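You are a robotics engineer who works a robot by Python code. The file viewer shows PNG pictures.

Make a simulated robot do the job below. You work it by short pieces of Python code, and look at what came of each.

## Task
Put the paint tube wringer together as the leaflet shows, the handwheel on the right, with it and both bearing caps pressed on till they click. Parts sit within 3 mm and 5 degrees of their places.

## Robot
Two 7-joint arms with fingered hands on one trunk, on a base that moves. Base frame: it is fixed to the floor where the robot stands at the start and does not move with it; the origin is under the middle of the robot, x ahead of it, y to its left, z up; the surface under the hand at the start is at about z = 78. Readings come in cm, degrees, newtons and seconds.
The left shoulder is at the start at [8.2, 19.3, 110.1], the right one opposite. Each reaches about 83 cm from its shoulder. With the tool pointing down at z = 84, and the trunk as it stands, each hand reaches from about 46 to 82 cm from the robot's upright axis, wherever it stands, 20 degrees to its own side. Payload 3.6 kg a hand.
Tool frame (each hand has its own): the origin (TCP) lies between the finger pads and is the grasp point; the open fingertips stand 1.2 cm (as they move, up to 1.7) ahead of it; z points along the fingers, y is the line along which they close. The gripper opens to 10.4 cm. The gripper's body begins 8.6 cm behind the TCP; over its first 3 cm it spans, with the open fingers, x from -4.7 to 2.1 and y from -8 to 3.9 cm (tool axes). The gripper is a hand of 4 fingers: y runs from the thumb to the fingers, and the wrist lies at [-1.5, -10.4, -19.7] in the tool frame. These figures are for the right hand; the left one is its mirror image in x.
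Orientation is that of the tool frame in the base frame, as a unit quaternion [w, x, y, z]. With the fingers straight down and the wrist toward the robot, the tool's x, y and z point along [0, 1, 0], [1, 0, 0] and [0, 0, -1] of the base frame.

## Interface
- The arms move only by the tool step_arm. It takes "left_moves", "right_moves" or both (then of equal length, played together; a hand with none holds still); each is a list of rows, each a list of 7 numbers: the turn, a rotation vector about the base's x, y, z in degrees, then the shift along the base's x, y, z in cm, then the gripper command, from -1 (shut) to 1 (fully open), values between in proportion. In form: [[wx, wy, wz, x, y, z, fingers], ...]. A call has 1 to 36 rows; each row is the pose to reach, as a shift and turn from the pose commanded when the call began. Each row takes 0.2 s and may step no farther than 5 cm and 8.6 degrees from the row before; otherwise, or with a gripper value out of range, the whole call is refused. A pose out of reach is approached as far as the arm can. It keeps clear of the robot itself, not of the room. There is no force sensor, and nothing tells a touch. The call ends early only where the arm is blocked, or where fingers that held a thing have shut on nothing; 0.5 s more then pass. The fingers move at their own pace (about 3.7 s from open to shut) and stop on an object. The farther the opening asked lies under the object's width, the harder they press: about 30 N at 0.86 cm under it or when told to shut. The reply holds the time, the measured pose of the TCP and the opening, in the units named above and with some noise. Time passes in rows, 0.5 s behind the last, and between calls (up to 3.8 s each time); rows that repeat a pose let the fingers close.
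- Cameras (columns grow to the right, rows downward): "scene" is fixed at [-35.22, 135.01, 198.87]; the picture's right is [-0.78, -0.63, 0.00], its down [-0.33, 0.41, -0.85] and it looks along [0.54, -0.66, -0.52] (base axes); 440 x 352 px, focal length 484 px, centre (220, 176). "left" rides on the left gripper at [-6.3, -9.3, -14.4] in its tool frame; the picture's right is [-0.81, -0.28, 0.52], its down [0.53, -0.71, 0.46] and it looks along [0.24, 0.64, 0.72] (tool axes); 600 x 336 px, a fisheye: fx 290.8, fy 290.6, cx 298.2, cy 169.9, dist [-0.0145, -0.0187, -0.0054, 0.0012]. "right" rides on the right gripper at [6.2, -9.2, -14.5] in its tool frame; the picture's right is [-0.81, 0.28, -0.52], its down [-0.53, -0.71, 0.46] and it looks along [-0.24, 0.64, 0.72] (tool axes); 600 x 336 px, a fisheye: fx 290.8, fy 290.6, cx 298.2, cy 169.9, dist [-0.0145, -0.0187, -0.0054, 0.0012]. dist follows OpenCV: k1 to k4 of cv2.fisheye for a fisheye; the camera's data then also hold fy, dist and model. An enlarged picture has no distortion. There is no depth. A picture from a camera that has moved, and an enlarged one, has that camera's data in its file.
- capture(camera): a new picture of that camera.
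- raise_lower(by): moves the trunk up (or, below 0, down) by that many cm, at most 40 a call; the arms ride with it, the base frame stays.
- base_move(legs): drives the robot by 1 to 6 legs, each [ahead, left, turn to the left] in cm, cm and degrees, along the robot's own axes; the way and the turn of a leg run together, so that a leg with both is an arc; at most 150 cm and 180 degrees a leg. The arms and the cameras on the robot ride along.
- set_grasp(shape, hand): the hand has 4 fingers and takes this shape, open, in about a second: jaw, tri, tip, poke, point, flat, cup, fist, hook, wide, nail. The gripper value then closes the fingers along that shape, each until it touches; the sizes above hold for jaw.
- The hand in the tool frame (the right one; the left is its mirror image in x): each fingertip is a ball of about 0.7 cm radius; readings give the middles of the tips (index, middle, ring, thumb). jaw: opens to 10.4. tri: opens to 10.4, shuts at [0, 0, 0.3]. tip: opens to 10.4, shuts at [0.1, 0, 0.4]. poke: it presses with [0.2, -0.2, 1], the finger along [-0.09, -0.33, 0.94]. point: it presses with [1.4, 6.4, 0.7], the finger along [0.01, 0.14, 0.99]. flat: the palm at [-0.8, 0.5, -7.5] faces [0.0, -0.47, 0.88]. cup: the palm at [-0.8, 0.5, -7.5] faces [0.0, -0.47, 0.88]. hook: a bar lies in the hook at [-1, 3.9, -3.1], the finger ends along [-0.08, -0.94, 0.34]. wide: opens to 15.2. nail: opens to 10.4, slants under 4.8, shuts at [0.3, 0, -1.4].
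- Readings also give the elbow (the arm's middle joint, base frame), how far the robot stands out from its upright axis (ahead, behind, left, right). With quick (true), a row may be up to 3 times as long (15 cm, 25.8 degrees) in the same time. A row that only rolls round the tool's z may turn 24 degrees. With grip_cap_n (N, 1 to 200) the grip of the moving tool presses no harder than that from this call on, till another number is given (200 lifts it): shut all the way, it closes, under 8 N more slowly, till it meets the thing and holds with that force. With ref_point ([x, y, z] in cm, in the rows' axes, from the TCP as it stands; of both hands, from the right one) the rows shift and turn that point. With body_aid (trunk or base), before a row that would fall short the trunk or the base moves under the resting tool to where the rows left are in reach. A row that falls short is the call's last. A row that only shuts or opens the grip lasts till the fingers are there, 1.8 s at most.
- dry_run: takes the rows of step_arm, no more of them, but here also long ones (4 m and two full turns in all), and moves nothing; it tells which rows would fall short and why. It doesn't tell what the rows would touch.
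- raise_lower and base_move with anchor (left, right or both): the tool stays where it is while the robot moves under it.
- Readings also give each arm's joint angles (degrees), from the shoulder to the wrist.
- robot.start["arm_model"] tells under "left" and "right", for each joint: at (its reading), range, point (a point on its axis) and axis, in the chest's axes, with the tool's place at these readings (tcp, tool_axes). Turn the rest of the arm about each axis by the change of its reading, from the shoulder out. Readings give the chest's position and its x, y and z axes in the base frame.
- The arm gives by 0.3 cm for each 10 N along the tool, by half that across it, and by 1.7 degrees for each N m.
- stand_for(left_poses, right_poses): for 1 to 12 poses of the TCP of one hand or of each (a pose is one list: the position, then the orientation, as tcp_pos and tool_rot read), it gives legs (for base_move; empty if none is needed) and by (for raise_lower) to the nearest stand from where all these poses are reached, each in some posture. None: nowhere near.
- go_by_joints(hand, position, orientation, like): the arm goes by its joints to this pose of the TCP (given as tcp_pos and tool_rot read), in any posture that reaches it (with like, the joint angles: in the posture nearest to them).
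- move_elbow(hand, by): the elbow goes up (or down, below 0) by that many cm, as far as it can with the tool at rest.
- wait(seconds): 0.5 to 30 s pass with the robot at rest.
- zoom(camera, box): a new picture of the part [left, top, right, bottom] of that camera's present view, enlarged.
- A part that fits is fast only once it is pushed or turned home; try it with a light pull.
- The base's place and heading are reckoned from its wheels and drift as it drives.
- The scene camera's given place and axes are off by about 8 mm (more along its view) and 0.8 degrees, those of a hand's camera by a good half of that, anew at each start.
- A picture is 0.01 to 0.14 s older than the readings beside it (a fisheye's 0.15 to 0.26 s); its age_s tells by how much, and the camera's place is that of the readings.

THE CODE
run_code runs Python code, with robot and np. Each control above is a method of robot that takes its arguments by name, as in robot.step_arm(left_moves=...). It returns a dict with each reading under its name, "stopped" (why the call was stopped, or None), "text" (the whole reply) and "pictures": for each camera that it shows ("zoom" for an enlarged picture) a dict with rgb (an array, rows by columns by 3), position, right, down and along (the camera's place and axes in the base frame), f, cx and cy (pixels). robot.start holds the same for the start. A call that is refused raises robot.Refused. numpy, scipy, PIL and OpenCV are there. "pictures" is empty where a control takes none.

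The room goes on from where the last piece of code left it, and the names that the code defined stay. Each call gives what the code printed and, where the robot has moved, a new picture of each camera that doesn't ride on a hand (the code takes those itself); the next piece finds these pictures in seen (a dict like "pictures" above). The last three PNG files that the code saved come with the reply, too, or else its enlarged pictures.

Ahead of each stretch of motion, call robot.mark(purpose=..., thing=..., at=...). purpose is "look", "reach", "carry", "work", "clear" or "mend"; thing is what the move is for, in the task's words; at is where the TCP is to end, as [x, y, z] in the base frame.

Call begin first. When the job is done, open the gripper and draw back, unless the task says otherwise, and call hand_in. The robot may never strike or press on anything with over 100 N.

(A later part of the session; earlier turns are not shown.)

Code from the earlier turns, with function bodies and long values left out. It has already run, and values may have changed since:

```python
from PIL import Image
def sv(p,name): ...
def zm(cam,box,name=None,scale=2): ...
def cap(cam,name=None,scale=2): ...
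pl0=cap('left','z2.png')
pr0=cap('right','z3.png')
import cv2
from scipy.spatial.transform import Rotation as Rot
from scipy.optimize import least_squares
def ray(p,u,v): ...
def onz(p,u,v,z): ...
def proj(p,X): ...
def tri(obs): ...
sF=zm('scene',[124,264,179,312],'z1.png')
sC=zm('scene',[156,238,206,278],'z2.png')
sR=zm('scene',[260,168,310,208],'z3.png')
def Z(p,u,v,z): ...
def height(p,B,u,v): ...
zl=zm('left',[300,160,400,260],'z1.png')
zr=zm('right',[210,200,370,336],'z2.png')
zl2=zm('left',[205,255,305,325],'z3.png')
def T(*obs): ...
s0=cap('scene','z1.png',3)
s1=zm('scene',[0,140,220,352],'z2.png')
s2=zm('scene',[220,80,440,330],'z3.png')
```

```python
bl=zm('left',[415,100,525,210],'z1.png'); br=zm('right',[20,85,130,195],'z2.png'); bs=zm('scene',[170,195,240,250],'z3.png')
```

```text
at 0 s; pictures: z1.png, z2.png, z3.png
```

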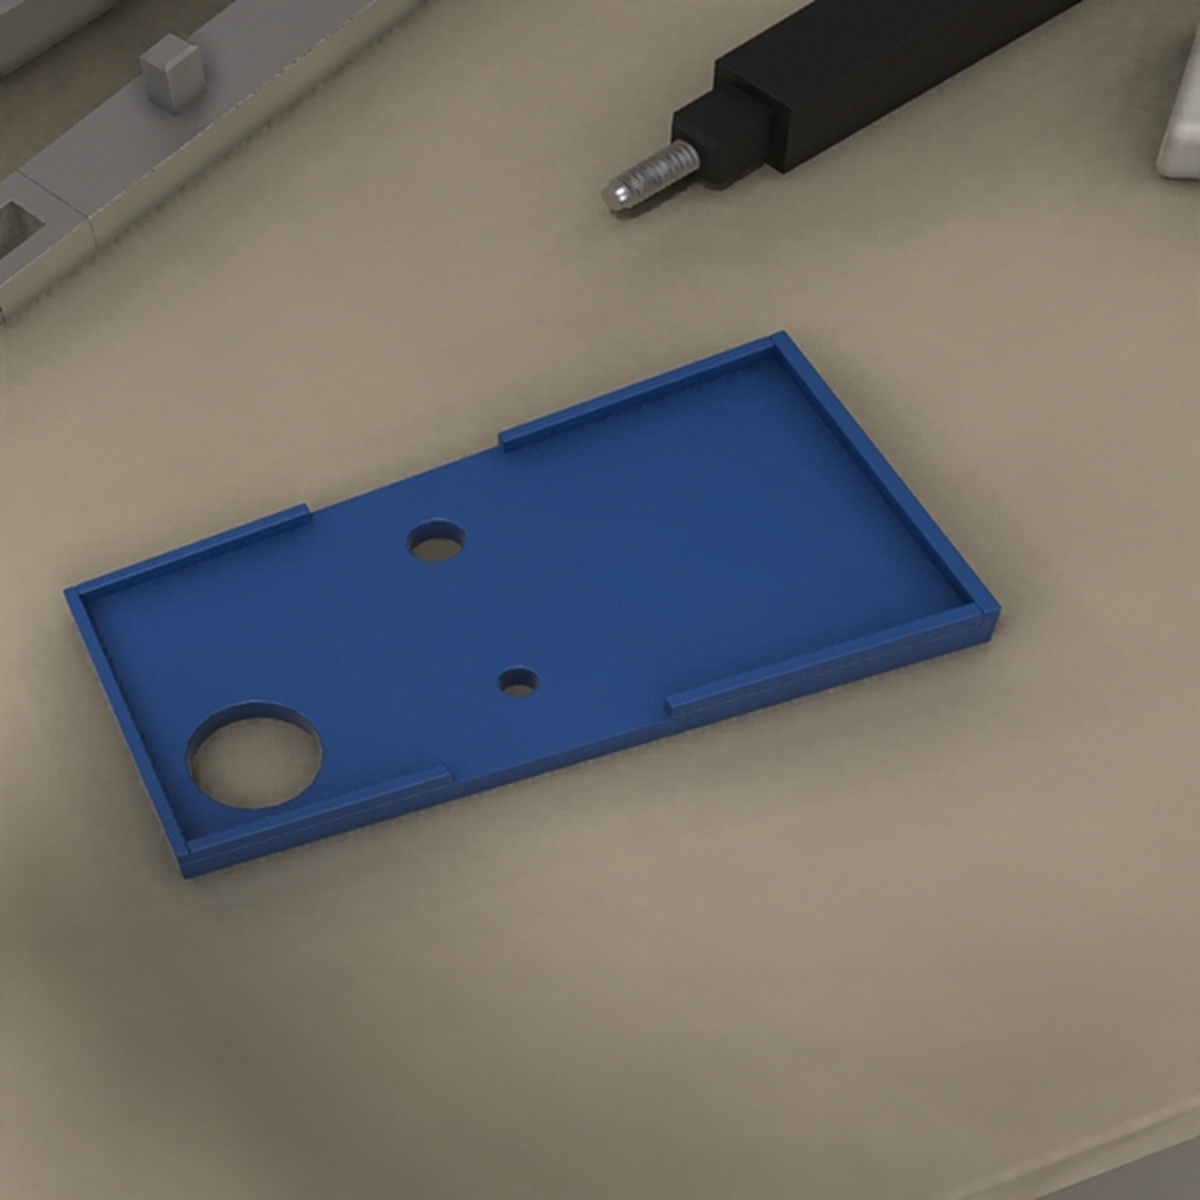

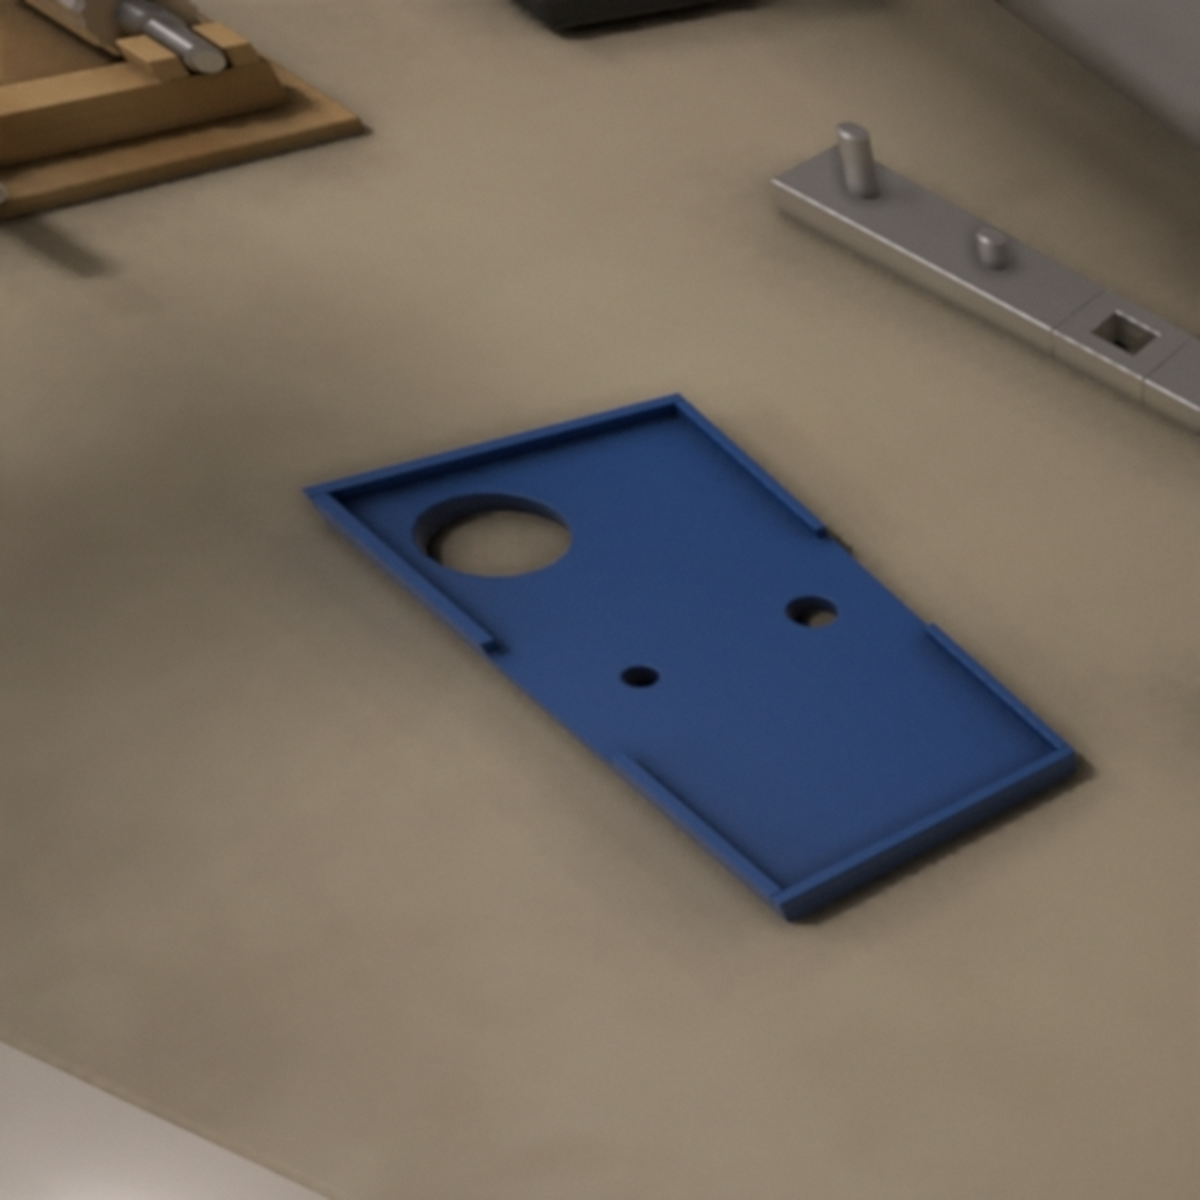

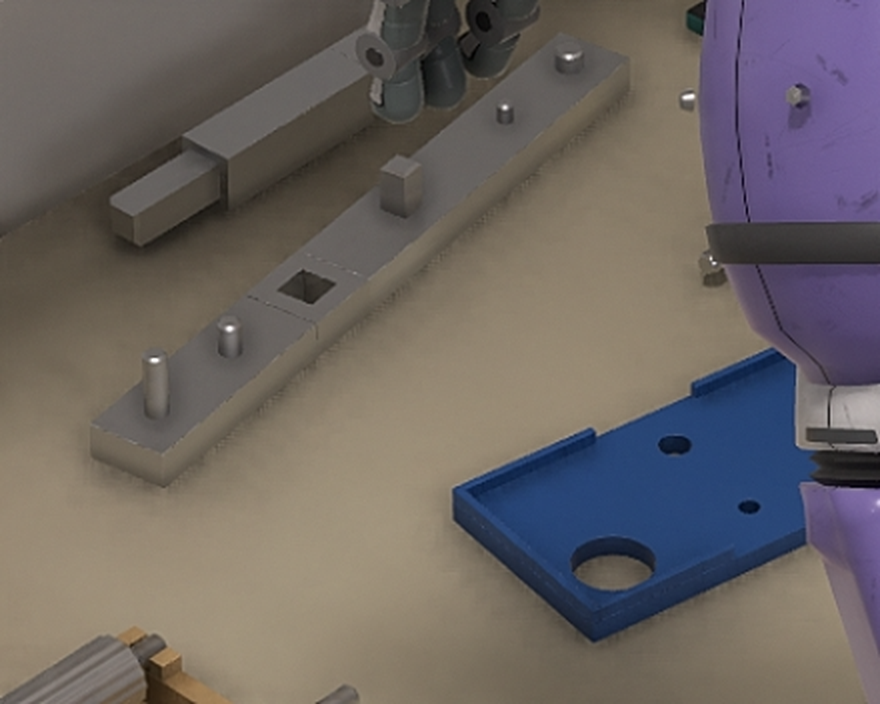

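```python
for p in (pl0,zl,zl2,bl): print(p['position'].tolist())
for p in (pr0,zr,br): print(p['position'].tolist())
for n,o in dict(h1=[(bl,436,539),(br,812,611),(bs,674,444)],h2=[(bl,518,681),(br,640,676),(bs,749,507)],c1=[(bl,64,591),(br,679,393),(bs,453,489)],c2=[(bl,782,330),(br,1076,755)],c3=[(bl,1001,607),(br,783,905)],c4=[(bl,177,856),(br,303,490),(bs,594,613)]).items():
    print(n,T(*o[:2]))
a=zm('left',[500,10,600,110],'z1.png'); b=zm('right',[20,0,130,100],'z2.png'); c=zm('scene',[262,120,312,165],'z3.png')
al,br2,sH=a,b,c
```

```text
[39.46, 26.23, 122.97]
[39.46, 26.23, 122.97]
[39.46, 26.23, 122.97]
[39.46, 26.23, 122.97]
[46.83, -10.76, 118.39]
[46.83, -10.76, 118.39]
[46.83, -10.76, 118.39]
h1 (array([63.51, 11.35, 78.52]), [0.49, 0.49])
h2 (array([59.65, 12.35, 78.54]), [0.55, 0.55])
c1 (array([67.27, 18.19, 78.7 ]), [0.48, 0.48])
c2 (array([63.36,  3.66, 79.05]), [0.43, 0.43])
c3 (array([56.02,  5.54, 79.14]), [0.58, 0.58])
c4 (array([59.84, 20.09, 78.74]), [0.55, 0.55])
at 0 s; pictures: z1.png, z2.png, z3.png
```

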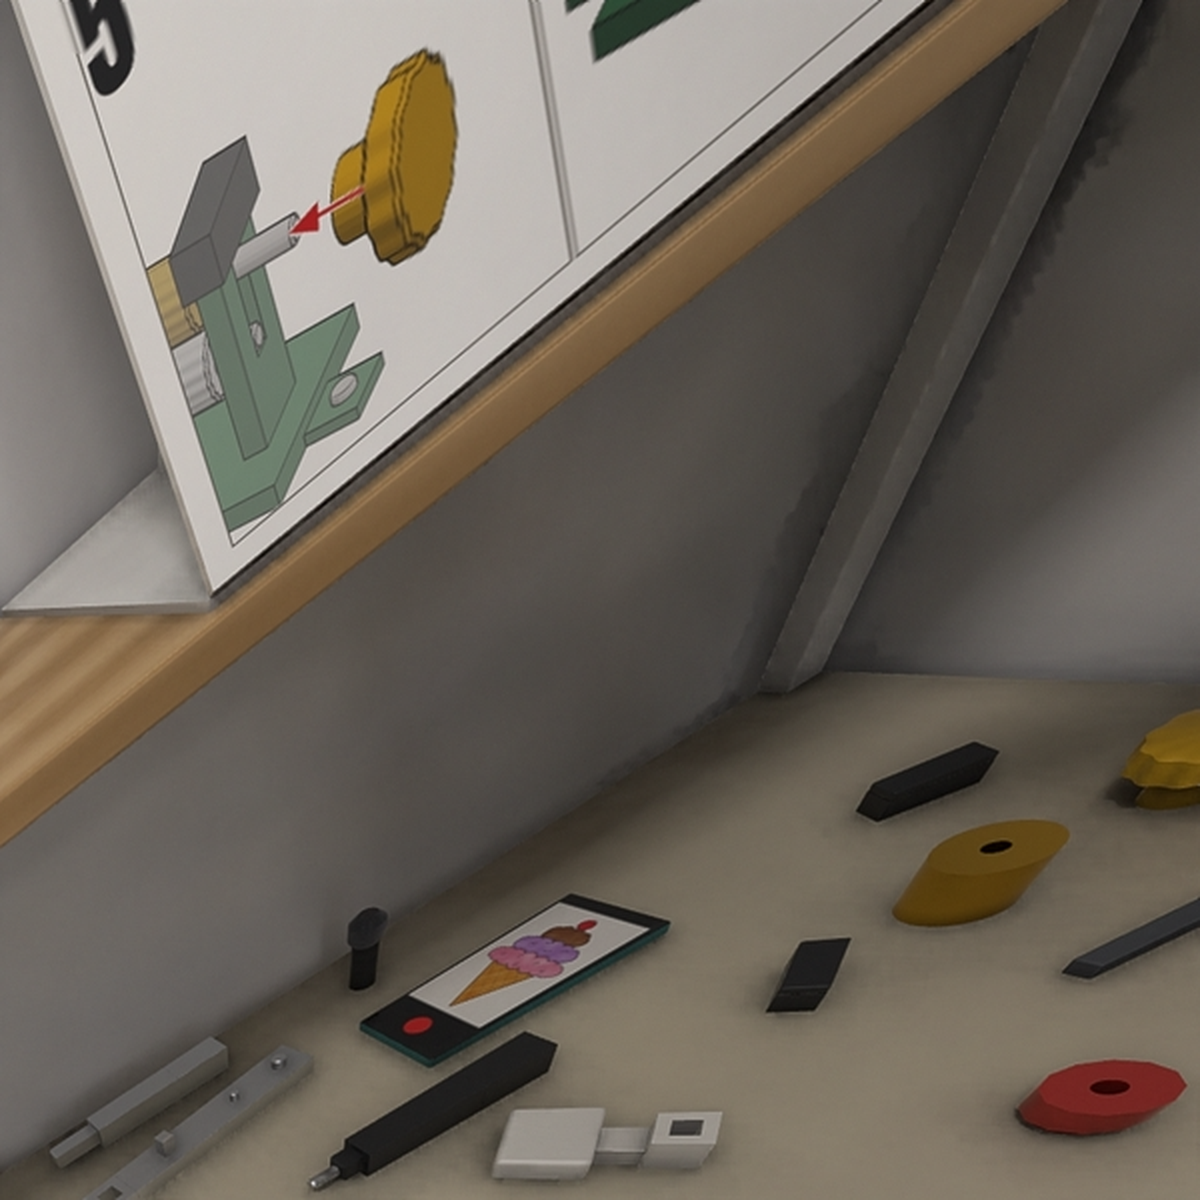

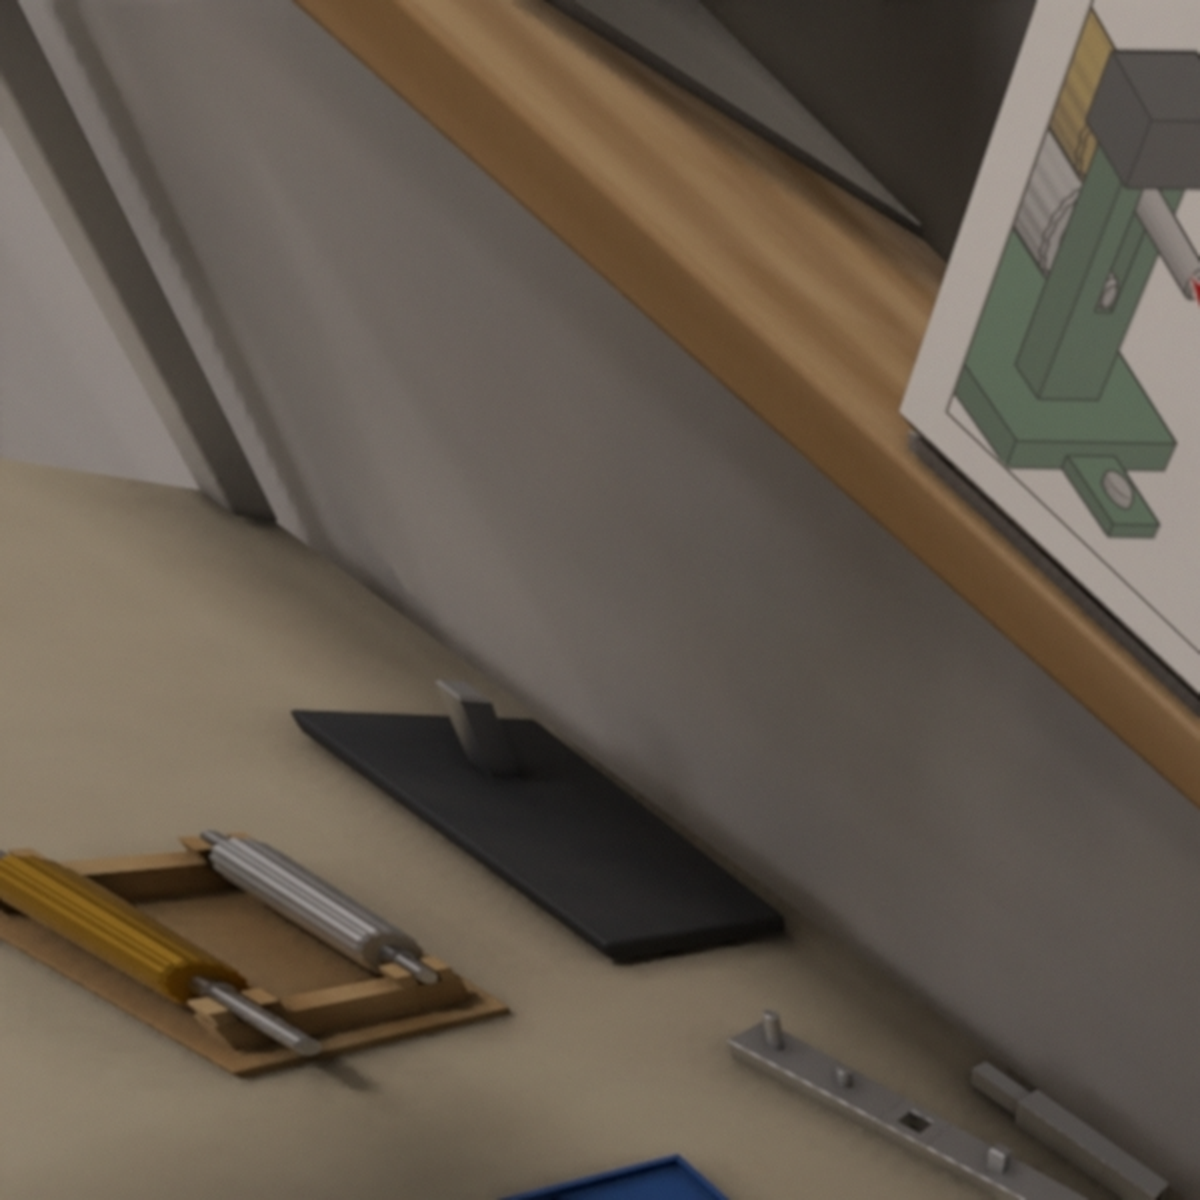

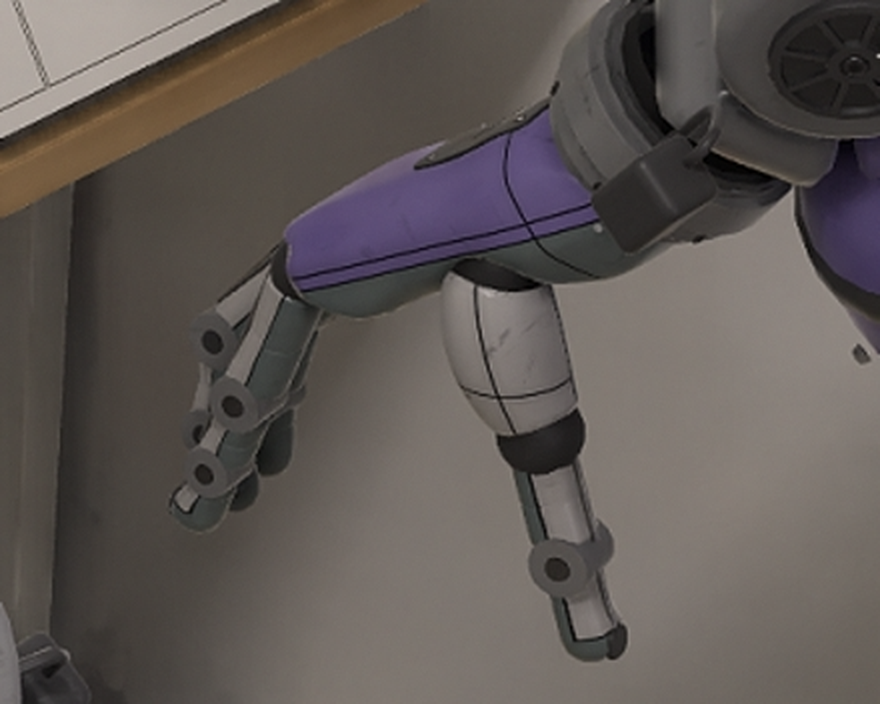

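```python
def Q2R(q): return Rot.from_quat([q[1],q[2],q[3],q[0]]).as_matrix()
def R2Q(R):
    q=Rot.from_matrix(R).as_quat(); return [float(q[3]),float(q[0]),float(q[1]),float(q[2])]
state=dict(robot.start); SHOT={'left':0,'right':0,'scene':0}; STAND=[0]
def tag(p,cam):
    p['cam']=cam; p['Rt']=np.eye(3) if cam=='scene' else Q2R(state[cam+'_tool_rot']); p['shot']=(cam,SHOT[cam]); p['stand']=STAND[0]
    p['st']={k:v for k,v in state.items() if k not in('pictures','text','arm_model')}
    return p
for p in (sF,sC,sR,s0,s1,s2,bs,sH): tag(p,'scene')
for p in (pl0,zl,zl2,bl,al): tag(p,'left')
for p in (pr0,zr,br,br2): tag(p,'right')
def show(p,name,scale=2,gamma=1.0):
    a=(255*(p['rgb']/255.)**gamma).astype(np.uint8)
    im=Image.fromarray(a); im.resize((im.width*scale,im.height*scale),Image.LANCZOS).save(name)
def zm(cam,box,name=None,scale=2,gamma=1.0):
    p=tag(robot.zoom(camera=cam,box=[float(b) for b in box])['pictures']['zoom'],cam)
    if name: show(p,name,scale,gamma)
    return p
def cap(cam,name=None,scale=2,gamma=1.0):
    p=tag(robot.capture(camera=cam)['pictures'][cam],cam)
    if name: show(p,name,scale,gamma)
    return p
CAL={'scene':np.zeros(6),'left':np.zeros(6),'right':np.zeros(6)}
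def cor(p,cal=None):
    c=(cal or CAL)[p['cam']]; Rt=p['Rt']; W=Rt@Rot.from_rotvec(np.radians(c[:3])).as_matrix()@Rt.T
    q=dict(p); q['position']=p['position']+Rt@c[3:]
    for k in('right','down','along'): q[k]=W@p[k]
    return q
OBS=dict(h1=[(bl,436,539),(br,812,611),(bs,674,444)],h2=[(bl,518,681),(br,640,676),(bs,749,507)],c1=[(bl,64,591),(br,679,393),(bs,453,489)],c2=[(bl,782,330),(br,1076,755)],c3=[(bl,1001,607),(br,783,905)],c4=[(bl,177,856),(br,303,490),(bs,594,613)],
 T_cr1=[(sC,383,611),(zl,326,1008)],T_cr2=[(sC,757,357),(zl,973,694),(br2,240,1077)],T_fr=[(sF,355,672),(zl2,560,811)],pt=[(sF,303,345),(zl2,289,575)],
 T_cap2a=[(sR,186,558),(zr,237,413),(al,814,1010)],T_cap2b=[(sR,121,553),(zr,231,343),(al,767,1012)],wh=[(sR,320,314),(zr,613,487),(al,996,847)],red=[(sR,515,687),(al,1109,1087)],
 T_cap1=[(sR,186,243),(al,877,821)],leaf=[(al,232,546),(br2,947,411)],sq=[(br,1126,331),(bs,306,286)],pin=[(br,851,128),(bs,155,354)],gsh=[(br,209,59),(zl,675,236)])
def tipw(h,i,st=None):
    st=st or state; return np.array(st[h+'_tcp_pos'])+Q2R(st[h+'_tool_rot'])@np.array(st[h+'_fingertips'][i])
KN=[(sH,592,630,tipw('right',3)),(sH,197,505,tipw('right',0)),(bs,398,98,tipw('left',0))]
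def ba():
    names=list(OBS); X0=np.array([T(*OBS[n])[0] for n in names])
    def un(x): return {'scene':x[:6],'left':x[6:12],'right':x[12:18]},x[18],x[19:].reshape(-1,3)
    def f(x):
        cal,zt,X=un(x); r=[]
        for n,P in zip(names,X):
            for p,u,v in OBS[n]:
                o,d=ray(cor(p,cal),u/2,v/2); r+=list(np.cross(d,P-o)/0.04)
            if n.startswith('T_'): r.append((P[2]-zt)/0.04)
        for p,u,v,P in KN:
            o,d=ray(cor(p,cal),u/2,v/2); r+=list(np.cross(d,P-o)/0.15)
        r+=list(cal['scene']/np.array([.5]*3+[.7]*3))+list(cal['left']/np.array([.3]*6))+list(cal['right']/np.array([.3]*6))+[(zt-78)/0.4]
        return np.array(r)
    s=least_squares(f,np.r_[np.zeros(18),78,X0.ravel()]); cal,zt,X=un(s.x)
    print('cost',s.cost,len(s.fun),cal,zt); return cal,zt,dict(zip(names,X))
CAL,ZT,PTS=ba()
for k,v in PTS.items(): print(k,v)
def Z(p,u,v,z): return onz(cor(p),u/2,v/2,z)
print('table',Z(s1,455,648,ZT),Z(s1,220,447,ZT),Z(s2,567,321,ZT),Z(al,830,672,ZT),Z(zr,1000,880,ZT))
zs=PTS['leaf'][2]-1.5
print('shelf',Z(s1,274,262,zs),Z(s1,162,183,zs),Z(s2,477,90,zs))
```

```text
cost 90.50307344531416 172 {'scene': array([-0.21,  0.08,  1.06,  0.83, -4.9 , -0.26]), 'left': array([-0.32, -0.33, -0.17, -0.26,  0.71,  0.53]), 'right': array([-0.13, -0.11, -0.6 ,  0.03, -0.4 , -0.42])} 78.76299089864118
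h1 [63.3  11.36 79.46]
h2 [59.49 12.3  79.47]
c1 [66.79 18.03 79.86]
c2 [63.28  3.8  79.81]
c3 [56.03  5.59 79.9 ]
c4 [59.51 19.81 79.89]
T_cr1 [60.46 40.47 78.77]
T_cr2 [59.91 29.82 78.78]
T_fr [56.14 59.82 78.77]
pt [58.48 58.45 86.23]
T_cap2a [ 61.95 -19.28  78.76]
T_cap2b [ 63.29 -18.44  78.75]
wh [ 63.54 -27.27  81.45]
red [ 51.47 -17.98  80.25]
T_cap1 [ 70.47 -31.46  78.76]
leaf [ 69.43   6.17 113.  ]
sq [77.51 13.22 79.95]
pin [76.48 21.29 82.28]
gsh [67.74 30.15 80.8 ]
table [50.52 68.55 78.76] [90.03 66.84 78.76] [ 44.61 -40.    78.76] [ 82.75 -42.37  78.76] [ 60.87 -41.61  78.76]
shelf [ 72.87  66.73 111.5 ] [ 91.88  65.96 111.5 ] [ 66.45 -42.65 111.5 ]
at 0 s; pictures: none, as the robot has not moved
```

```python
MAINAX={'scene':s0['along'],'left':pl0['Rt'].T@pl0['along'],'right':pr0['Rt'].T@pr0['along']}
def cray(p,u,v,cal=None):
    c=(cal or CAL)[p['cam']]; Rt=p['Rt']; o,d=ray(p,u,v); d=Rt.T@d
    if len(c)>6:
        a=MAINAX[p['cam']]; a=a/np.linalg.norm(a); ax=np.cross(a,d); s=np.linalg.norm(ax); th=np.arctan2(s,a@d)
        d=Rot.from_rotvec(ax/max(s,1e-9)*th*c[6]/100).apply(d)
    d=Rt@Rot.from_rotvec(np.radians(c[:3])).apply(d)
    return o+Rt@c[3:6],d
def ba(sf=0.5,verbose=True):
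    names=list(OBS); X0=np.array([T(*OBS[n])[0] for n in names])
    def un(x): return {'scene':x[:7],'left':x[7:14],'right':x[14:21]},x[21],x[22:].reshape(-1,3)
    def f(x,pr=False):
        cal,zt,X=un(x); r=[]
        for n,P in zip(names,X):
            e=[]
            for p,u,v in OBS[n]:
                o,d=cray(p,u/2,v/2,cal); r+=list(np.cross(d,P-o)/0.04); e.append(np.linalg.norm(np.cross(d,P-o)))
            if n.startswith('T_'): r.append((P[2]-zt)/0.04)
            if pr: print(n,P,np.array(e))
        for p,u,v,P in KN:
            o,d=cray(p,u/2,v/2,cal); r+=list(np.cross(d,P-o)/0.15)
            if pr: print('kn',np.cross(d,np.cross(d,P-o)))
        cs=cal['scene']; A=np.array([s0['right'],s0['down'],s0['along']])
        r+=list(cs[:3]/.5)+list(A@cs[3:6]/np.array([.6,.6,2]))+[cs[6]/sf]+list(cal['left']/np.array([.3]*6+[sf]))+list(cal['right']/np.array([.3]*6+[sf]))+[(zt-78)/0.5]
        return np.array(r)
    s=least_squares(f,np.r_[np.zeros(21),78,X0.ravel()]); cal,zt,X=un(s.x); f(s.x,verbose)
    print('cost',s.cost,len(s.fun),cal,zt); return cal,zt,dict(zip(names,X))
CAL,ZT,PTS=ba(1.5)
```

```text
h1 [62.94 11.07 80.53] [0.01 0.02 0.03]
h2 [59.26 12.01 80.53] [0.02 0.01 0.02]
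c1 [66.34 17.52 80.94] [0.02 0.01 0.01]
c2 [62.91  3.73 80.86] [0.06 0.06]
c3 [55.88  5.5  80.93] [0.02 0.02]
c4 [59.3  19.3  80.93] [0.   0.01 0.01]
T_cr1 [60.31 39.35 79.83] [0.02 0.01]
T_cr2 [59.72 29.02 79.85] [0.03 0.01 0.04]
T_fr [56.25 58.14 79.79] [0.02 0.02]
pt [58.51 56.87 86.95] [0.01 0.01]
T_cap2a [ 61.59 -18.68  79.81] [0.01 0.   0.01]
T_cap2b [ 62.88 -17.87  79.8 ] [0.03 0.02 0.03]
wh [ 63.13 -26.46  82.38] [0.02 0.02 0.03]
red [ 51.31 -17.04  81.5 ] [0.01 0.01]
T_cap1 [ 69.82 -30.55  79.81] [0.03 0.03]
leaf [ 68.95   5.94 113.11] [0.03 0.03]
sq [76.62 12.76 81.08] [0.01 0.01]
pin [75.67 20.59 83.3 ] [0. 0.]
gsh [67.31 29.3  81.83] [0.01 0.01]
kn [-0.02 -0.08  0.11]
kn [-0.36 -0.24  0.01]
kn [ 0.26  0.51 -0.31]
cost 52.67744350438545 175 {'scene': array([-0.49,  0.02,  0.53,  1.71, -4.13, -1.09, -3.14]), 'left': array([-0.46, -0.51,  0.17, -0.78,  0.76,  0.53, -0.65]), 'right': array([ 0.08, -0.03, -0.5 ,  0.37, -0.21, -0.43, -0.12])} 79.81223585723868
at 0 s; pictures: none, as the robot has not moved
```

```python
CAL,ZT,PTS=ba(0.5,False)
def Rz(a): return Rot.from_euler('z',a,degrees=True).as_matrix()
def Rx(a): return Rot.from_euler('x',a,degrees=True).as_matrix()
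def Ry(a): return Rot.from_euler('y',a,degrees=True).as_matrix()
RD=np.array([[0,1,0],[1,0,0],[0,0,-1.]]).T
def down(yaw): return Rz(yaw)@RD
def pose(P,R): return [float(a) for a in P]+R2Q(R)
AM=robot.start['arm_model']
def fk(h,q):
    m=AM[h]; R=np.eye(3); t=np.zeros(3); pts=[]
    for i in range(7):
        a=np.array(m['axis'][i]); a/=np.linalg.norm(a); p=np.array(m['point'][i]); pts.append(R@p+t)
        Ri=Rot.from_rotvec(a*np.radians(q[i]-m['at'][i])).as_matrix()
        t=t+R@(p-Ri@p); R=R@Ri
    return R@np.array(m['tcp'])+t, R@np.array(m['tool_axes']).T, np.array(pts)
def ik(h,P,R,C=None,A=None,q0=None):
    C=np.array(state['chest position']) if C is None else C; A=np.array(state['chest axes']).T if A is None else A
    q0=np.array(state[h+'_joint angles'] if q0 is None else q0,float); rg=np.array(AM[h]['range']); lo,hi=rg[:,0]+2,rg[:,1]-2
    Pc=A.T@(np.array(P)-C); Rc=A.T@R
    def f(q):
        p,r,_=fk(h,q); return np.r_[p-Pc,Rot.from_matrix(r@Rc.T).as_rotvec()*30,(q-q0)*0.002]
    s=least_squares(f,np.clip(q0,lo+.1,hi-.1),bounds=(lo,hi)); pts=fk(h,s.x)[2]@A.T+C
    return s.x,np.linalg.norm(s.fun[:6]),pts
RP={'cap2':([63.5,-20.4,79.7],down(31)),'cap1':([70.5,-33.3,79.7],down(-23)),'wheel':([62.5,-35,81],Rz(-25)@Rx(-30)@RD),'postL':([60,58.5,87],down(86)),'postR':([59.4,50.3,87],down(86)),'ins':([59,46,84.3],Rz(-4)@Rx(60)@RD)}
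LP={'grey':([67.9,34.5,81],down(-3)),'brass':([62.5,35,81],down(-3)),'frame':([59.7,54.4,82],down(-4)),'frameup':([59.7,54.4,89],down(-4))}
print(robot.stand_for(left_poses=[pose(*v) for v in LP.values()],right_poses=[pose(*v) for v in RP.values()])['text'])
C0=np.array(state['chest position'])
for dx,dy in [(0,0),(0,20),(5,20),(5,25),(10,20),(10,27)]:
    print('---',dx,dy)
    for h,D in(('right',RP),('left',LP)):
        for k,(P,R) in D.items():
            q,e,pts=ik(h,P,R,C0+[dx,dy,0]); print(k,round(e,2),q.round(0),'elbow',pts[3].round(0))
```

```text
cost 57.85010270309478 175 {'scene': array([-0.52,  0.05,  0.63,  3.49, -6.5 , -2.93, -0.84]), 'left': array([-0.44, -0.53,  0.13, -0.64,  0.78,  0.61, -0.4 ]), 'right': array([ 0.07, -0.06, -0.47,  0.35, -0.22, -0.38,  0.09])} 79.72449288693639
legs: [[22.5, 22.5, 0.0], [0.0, 0.0, 15.0]]
by: 0.0
--- 0 0
cap2 0.0 [ 77.  34. -32.  82.  54. -71.  -9.] elbow [ 28. -36.  93.]
cap1 0.0 [ 88.  32. -38.  62.  28. -70.  37.] elbow [ 32. -34.  96.]
wheel 0.0 [ 89.  37. -55.  79.  15. -95.  42.] elbow [ 31. -36.  97.]
postL 25.81 [113. -21. -90.  51.  87. -30. -14.] elbow [ 36.  -5. 106.]
postR 18.99 [115. -21. -90.  48.  92. -35. -20.] elbow [ 36.  -5. 106.]
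ins 8.22 [ 98. -21. -90.  50.   9. -28. 136.] elbow [34. -5. 99.]
grey 0.0 [ 82.  39. -30.  67.  46. -67.   4.] elbow [29. 38. 96.]
brass 0.0 [ 71.  47. -25.  84.  48. -70.  10.] elbow [24. 41. 94.]
frame 0.0 [ 77.  53. -13.  53.  64. -67. -28.] elbow [24. 44. 98.]
frameup 0.0 [ 84.  56. -15.  56.  63. -75. -24.] elbow [ 24.  45. 101.]
--- 0 20
cap2 0.0 [ 80.  41. -15.  55.  65. -74. -44.] elbow [ 28. -19.  96.]
cap1 1.32 [105.  33. -32.  11.  43. -46.  -5.] elbow [ 35. -15. 105.]
wheel 0.0 [ 88.  48. -46.  59.  21. -70.  23.] elbow [ 28. -21.  99.]
postL 10.5 [117. -21. -90.  39. 102. -44. -32.] elbow [ 36.  15. 107.]
postR 4.84 [118. -21. -90.  31. 109. -52. -41.] elbow [ 36.  15. 108.]
ins 0.0 [ 65. -15. -37.  75.  13. -42.  66.] elbow [26. 10. 86.]
grey 0.0 [ 85.  24. -42.  78.  30. -75.  29.] elbow [33. 50. 94.]
brass 0.0 [ 78.  30. -41.  94.  30. -81.  35.] elbow [30. 53. 92.]
frame 0.0 [ 67.  50. -22.  93.  49. -72.  13.] elbow [22. 63. 94.]
frameup 0.0 [ 74.  51. -21.  95.  52. -81.  14.] elbow [24. 63. 97.]
--- 5 20
cap2 0.0 [ 66.  46.  -8.  73.  67. -77. -38.] elbow [ 28. -21.  93.]
cap1 0.0 [ 87.  46. -28.  45.  44. -58.   8.] elbow [ 33. -21.  99.]
wheel 0.0 [ 78.  58. -43.  76.  23. -75.  29.] elbow [ 28. -25.  99.]
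postL 8.19 [117. -21. -90.  45.  98. -45. -25.] elbow [ 41.  15. 107.]
postR 2.16 [118. -21. -90.  38. 105. -53. -34.] elbow [ 41.  15. 108.]
ins 0.0 [ 58. -13. -42.  87.   7. -47.  72.] elbow [28.  9. 84.]
grey 0.0 [ 79.  29. -41.  93.  29. -80.  35.] elbow [35. 53. 92.]
brass 0.0 [ 72.  34. -40. 108.  29. -85.  40.] elbow [32. 55. 91.]
frame 0.0 [ 55.  55. -14. 105.  50. -72.  18.] elbow [23. 65. 94.]
frameup 0.0 [ 63.  57. -13. 107.  54. -83.  18.] elbow [25. 65. 96.]
--- 5 25
cap2 0.0 [ 70.  47.  -6.  62.  68. -78. -48.] elbow [ 29. -17.  95.]
cap1 0.21 [103.  40. -29.  12.  48. -48. -14.] elbow [ 37. -13. 104.]
wheel 0.0 [ 80.  58. -42.  67.  26. -68.  22.] elbow [ 28. -20. 100.]
postL 4.62 [117. -21. -90.  40. 103. -50. -30.] elbow [ 41.  20. 108.]
postR 0.01 [103. -21. -51.  42.  64. -73. -37.] elbow [ 40.  19. 102.]
ins 0.0 [ 55.  -6. -38.  95.  13. -50.  68.] elbow [27. 11. 83.]
grey 0.0 [ 81.  23. -46.  91.  26. -82.  40.] elbow [37. 55. 92.]
brass 0.0 [ 75.  28. -45. 106.  25. -88.  44.] elbow [34. 57. 91.]
frame 0.0 [ 59.  53. -21. 110.  45. -76.  26.] elbow [24. 68. 94.]
frameup 0.0 [ 67.  53. -19. 112.  50. -86.  26.] elbow [26. 69. 96.]
--- 10 20
cap2 0.0 [ 52.  46.   5.  87.  65. -81. -35.] elbow [ 28. -22.  91.]
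cap1 0.0 [ 72.  54. -21.  65.  46. -62.  16.] elbow [ 32. -24.  97.]
wheel 0.0 [ 70.  68. -41.  90.  27. -77.  36.] elbow [ 28. -27. 101.]
postL 6.29 [116. -21. -90.  51.  93. -46. -17.] elbow [ 46.  15. 107.]
postR 0.02 [112. -21. -79.  46.  87. -59. -23.] elbow [ 46.  15. 106.]
ins 0.0 [ 52. -10. -47.  97.   1. -51.  78.] elbow [30.  8. 82.]
grey 0.0 [ 73.  34. -41. 106.  29. -85.  40.] elbow [37. 55. 91.]
brass 0.0 [ 67.  39. -39. 119.  28. -89.  45.] elbow [34. 57. 90.]
frame 0.0 [ 39.  52.   2. 116.  48. -78.  16.] elbow [23. 64. 91.]
frameup 0.0 [ 49.  54.   4. 118.  53. -89.  17.] elbow [26. 65. 93.]
--- 10 27
cap2 0.0 [ 58.  49.   8.  72.  68. -83. -48.] elbow [ 29. -16.  93.]
cap1 0.0 [ 83.  52. -21.  43.  51. -57.  -3.] elbow [ 35. -16.  99.]
wheel 0.0 [ 71.  69. -40.  77.  31. -66.  27.] elbow [ 28. -21. 101.]
postL 1.0 [118. -21. -90.  46.  99. -53. -24.] elbow [ 46.  22. 108.]
postR 0.0 [ 93. -13. -51.  68.  57. -80. -24.] elbow [45. 17. 97.]
ins 0.0 [ 48.  -2. -41. 108.  10. -54.  71.] elbow [28. 11. 81.]
grey 0.0 [ 77.  25. -47. 104.  24. -89.  46.] elbow [40. 57. 91.]
brass 0.0 [ 72.  29. -48. 117.  22. -94.  51.] elbow [38. 60. 90.]
frame 0.0 [ 49.  55. -16. 123.  43. -78.  32.] elbow [26. 71. 93.]
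frameup 0.0 [ 59.  56. -14. 125.  50. -89.  33.] elbow [29. 72. 95.]
at 0 s; pictures: scene
```

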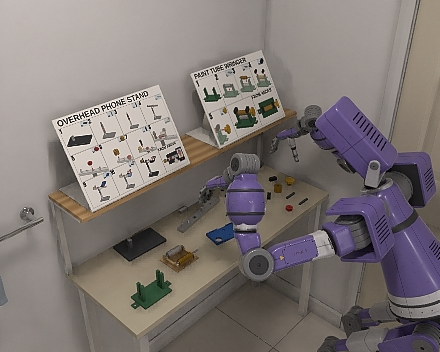

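```python
def Z(p,u,v,z,s=2):
    o,d=cray(p,u/s,v/s); return o+d*(z-o[2])/d[2]
print('table',Z(s1,455,648,ZT),Z(s1,220,447,ZT),Z(s2,567,321,ZT),Z(al,830,672,ZT),Z(zr,1000,880,ZT))
print('floor/wall',Z(s2,510,645,0),Z(s2,595,698,0),'leg',Z(s2,495,665,0),'wheel front',Z(s2,605,680,12))
A0=np.array(state['chest axes']).T
for dx,dy,hd in [(8,22,15),(12,24,15),(10,22,20)]:
    print('---',dx,dy,hd)
    C=Rz(hd)@C0+[dx,dy,0]; A=Rz(hd)@A0
    for h,D in(('right',RP),('left',LP)):
        for k,(P,R) in D.items():
            q,e,pts=ik(h,P,R,C,A); print(k,round(e,2),q.round(0),'elbow',pts[3].round(0))
    q=None
    for t in (.1,.25,.5,.75,1):
        q,e,pts=ik('right',state['right_tcp_pos'],RD,Rz(hd*t)@C0+[dx*t,dy*t,0],Rz(hd*t)@A0,q); print('anchor',t,round(e,2),q.round(0),pts[3].round(0))
print(robot.dry_run(left_moves=[[0,0,0,15,0,-20,0]])['text'])
```

```text
table [50.73 66.86 79.72] [88.95 64.83 79.72] [ 44.71 -38.83  79.72] [ 81.84 -41.37  79.72] [ 60.45 -40.48  79.72]
floor/wall [ 50.13 -46.32  -0.  ] [ 31.59 -45.14   0.  ] leg [ 49.69 -40.18  -0.  ] wheel front [ 28.29 -39.22  12.  ]
--- 8 22 15
cap2 0.0 [ 40.  42.  42.  84.  57. -93. -47.] elbow [ 31. -15.  89.]
cap1 0.0 [ 46.  59.  19.  61.  44. -64.   4.] elbow [ 34. -19.  96.]
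wheel 0.0 [ 27.  54.  27.  89.  14. -79.  11.] elbow [ 29. -19.  93.]
postL 0.0 [102. -19. -43.  40.  52. -71. -28.] elbow [ 44.  25. 102.]
postR 0.0 [ 93.  -2. -47.  71.  55. -80. -19.] elbow [47. 16. 97.]
ins 0.0 [ 47.   1. -31. 110.   3. -55.  77.] elbow [30.  9. 81.]
grey 0.0 [ 85.  10. -53.  86.  26. -80.  35.] elbow [35. 53. 93.]
brass 0.0 [ 80.  16. -53. 101.  26. -86.  39.] elbow [32. 55. 91.]
frame 0.0 [ 72.  39. -34. 103.  44. -78.  18.] elbow [23. 65. 92.]
frameup 0.0 [ 80.  39. -32. 106.  48. -87.  19.] elbow [26. 66. 95.]
anchor 0.1 0.0 [ 100.   40.  -31.  112.   52. -113.   42.] [ 34. -35. 103.]
anchor 0.25 0.0 [  95.   48.  -25.  115.   56. -112.   40.] [ 33. -34. 103.]
anchor 0.5 0.0 [  82.   62.   -9.  119.   64. -109.   35.] [ 31. -32. 102.]
anchor 0.75 0.0 [  59.   64.   23.  119.   65. -113.   24.] [ 31. -27. 100.]
anchor 1 0.0 [  33.   65.   54.  116.   68. -113.   14.] [ 30. -22.  99.]
--- 12 24 15
cap2 0.0 [ 36.  39.  51.  88.  56. -99. -51.] elbow [ 33. -12.  88.]
cap1 0.0 [ 40.  53.  37.  67.  38. -71.  -4.] elbow [ 36. -16.  93.]
wheel 0.0 [ 23.  47.  40.  93.  12. -79.   1.] elbow [ 30. -16.  90.]
postL 0.0 [ 95. -12. -50.  63.  52. -76. -16.] elbow [49. 23. 98.]
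postR 0.0 [ 89.   3. -49.  86.  55. -82. -11.] elbow [51. 15. 95.]
ins 0.0 [ 40.   4. -33. 119.   1. -57.  78.] elbow [31.  9. 80.]
grey 0.0 [ 82.  12. -55.  96.  24. -85.  40.] elbow [38. 55. 91.]
brass 0.0 [ 77.  17. -55. 110.  23. -91.  44.] elbow [35. 57. 90.]
frame 0.0 [ 67.  42. -33. 114.  42. -80.  24.] elbow [25. 68. 92.]
frameup 0.0 [ 75.  42. -31. 117.  48. -90.  25.] elbow [27. 68. 94.]
anchor 0.1 0.0 [ 100.   41.  -31.  113.   53. -113.   42.] [ 34. -35. 103.]
anchor 0.25 0.0 [  94.   50.  -24.  117.   58. -113.   41.] [ 34. -34. 103.]
anchor 0.5 0.0 [  76.   62.   -1.  122.   65. -112.   35.] [ 32. -32. 102.]
anchor 0.75 0.0 [  46.   66.   37.  122.   70. -113.   24.] [ 31. -27. 100.]
anchor 1 0.0 [  17.   64.   72.  118.   74. -113.   12.] [ 30. -21.  99.]
--- 10 22 20
cap2 0.0 [ 34.  38.  57.  88.  55. -99. -51.] elbow [ 33. -13.  87.]
cap1 0.0 [ 37.  51.  45.  68.  34. -72.  -5.] elbow [ 36. -16.  92.]
wheel 0.0 [ 21.  45.  46.  94.  10. -80.   0.] elbow [ 30. -16.  89.]
postL 0.0 [ 97.  -9. -47.  58.  52. -75. -18.] elbow [48. 23. 99.]
postR 0.0 [ 90.   6. -47.  82.  55. -82. -12.] elbow [50. 15. 95.]
ins 0.0 [ 42.   4. -29. 117.   0. -57.  79.] elbow [31.  9. 80.]
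grey 0.0 [ 85.   6. -56.  86.  26. -80.  35.] elbow [35. 53. 92.]
brass 0.0 [ 80.  12. -56. 101.  25. -86.  39.] elbow [32. 55. 90.]
frame 0.0 [ 74.  35. -37. 104.  43. -78.  17.] elbow [24. 65. 92.]
frameup 0.0 [ 82.  35. -35. 106.  48. -88.  19.] elbow [26. 66. 94.]
anchor 0.1 0.0 [ 100.   41.  -31.  113.   53. -113.   43.] [ 34. -35. 103.]
anchor 0.25 0.0 [  94.   51.  -23.  117.   58. -113.   41.] [ 34. -35. 103.]
anchor 0.5 0.0 [  74.   62.    2.  122.   64. -113.   35.] [ 33. -32. 101.]
anchor 0.75 0.0 [  40.   67.   43.  123.   69. -113.   25.] [ 31. -28. 100.]
anchor 1 0.0 [  10.   63.   79.  119.   73. -113.   13.] [ 30. -22.  99.]
every row is in reach
left fingertips at the last pose, as now bent (base frame): [[69.6, 32.0, 88.2], [69.7, 33.7, 88.1], [69.8, 35.4, 88.5], [57.9, 32.6, 88.3]]
at 0 s; pictures: scene
```

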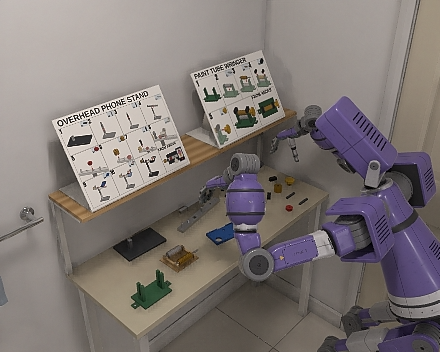

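```python
def upd(r,hands=('left','right')):
    for k,v in r.items():
        if k not in('pictures',): state[k]=v
    for h in ('left','right','scene'): SHOT[h]+=1
    if r.get('stopped'): print('STOPPED',r['stopped'])
    return r
robot.mark(purpose='reach',thing='grey roller of the paint tube wringer',at=[67.5,33.5,82])
r=upd(robot.base_move(legs=[[12.9,21.5,15]],anchor='right')); STAND[0]=1
print(r['text'])
pl1=cap('left','z1.png'); pr1=cap('right','z2.png')
```

```text
clock: 5.7
left_tcp_pos: [48.66, 66.44, 108.57]
left_tool_rot: [0.0, 0.609, 0.794, 0.0]
left_gripper_width: 10.37
left_shape: jaw
left_fingertips: [[-0.68, 5.81, 0.3], [1.05, 5.9, 0.38], [2.84, 6.02, 0.05], [0.04, -5.93, 0.2]]
left_joint angles: [95.9, 56.1, -13.9, 112.5, 66.2, -115.1, 29.2]
left_elbow: [23.11, 72.34, 104.47]
right_tcp_pos: [55.92, -17.44, 103.92]
right_tool_rot: [-0.002, 0.707, 0.707, -0.002]
right_gripper_width: 10.37
right_shape: jaw
right_fingertips: [[0.63, 5.84, 0.33], [-1.16, 5.92, 0.39], [-2.78, 5.87, 0.0], [-0.03, -5.87, 0.15]]
right_joint angles: [30.4, 63.9, 59.8, 116.9, 69.2, -115.6, 12.2]
right_elbow: [31.47, -22.17, 98.49]
trunk travel left (down, up): [-33.3, 20.3]
robot x, y, heading: [9.97, 22.54, 15.1]
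stands out: [56.4, 27.8, 52.5, 57.1]
chest position: [16.21, 24.14, 111.25]
chest axes: [[0.8143, 0.2177, -0.5381], [-0.2582, 0.9661, 0.0001], [0.5199, 0.1388, 0.8429]]
at 6 s; pictures: scene, z1.png, z2.png
```

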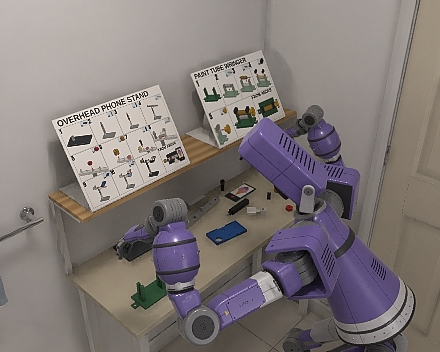

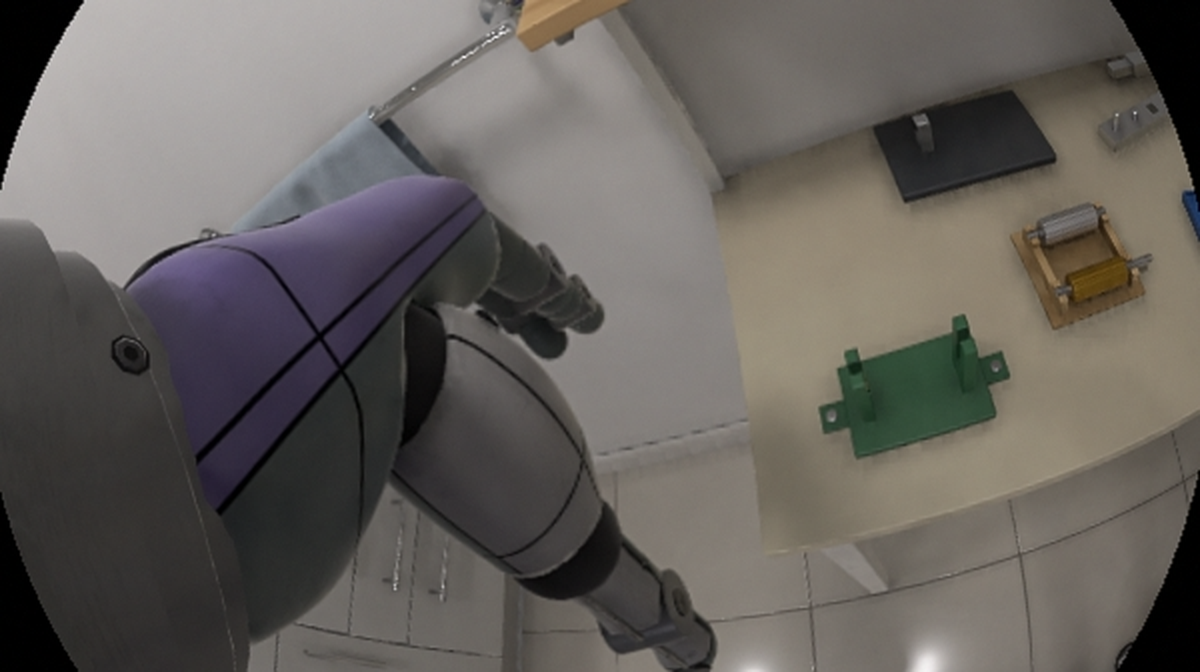

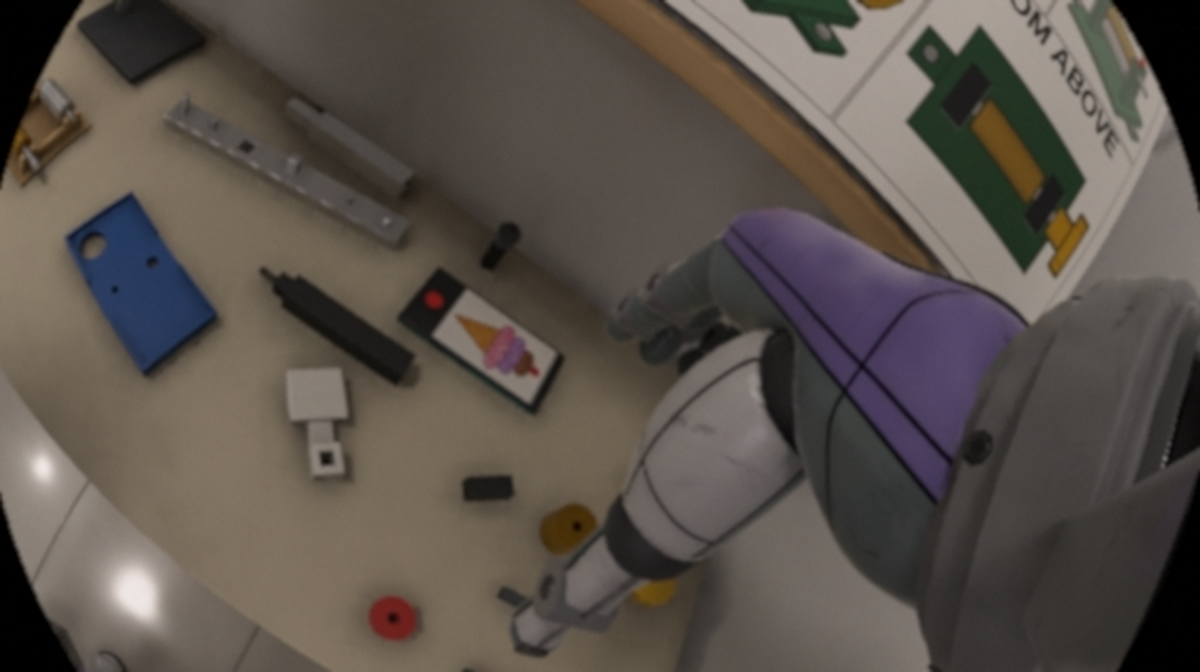

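```python
f1=zm('left',[405,145,510,245],'z1.png'); c1=zm('left',[500,90,585,170],'z2.png')
```

```text
at 6 s; pictures: z1.png, z2.png
```

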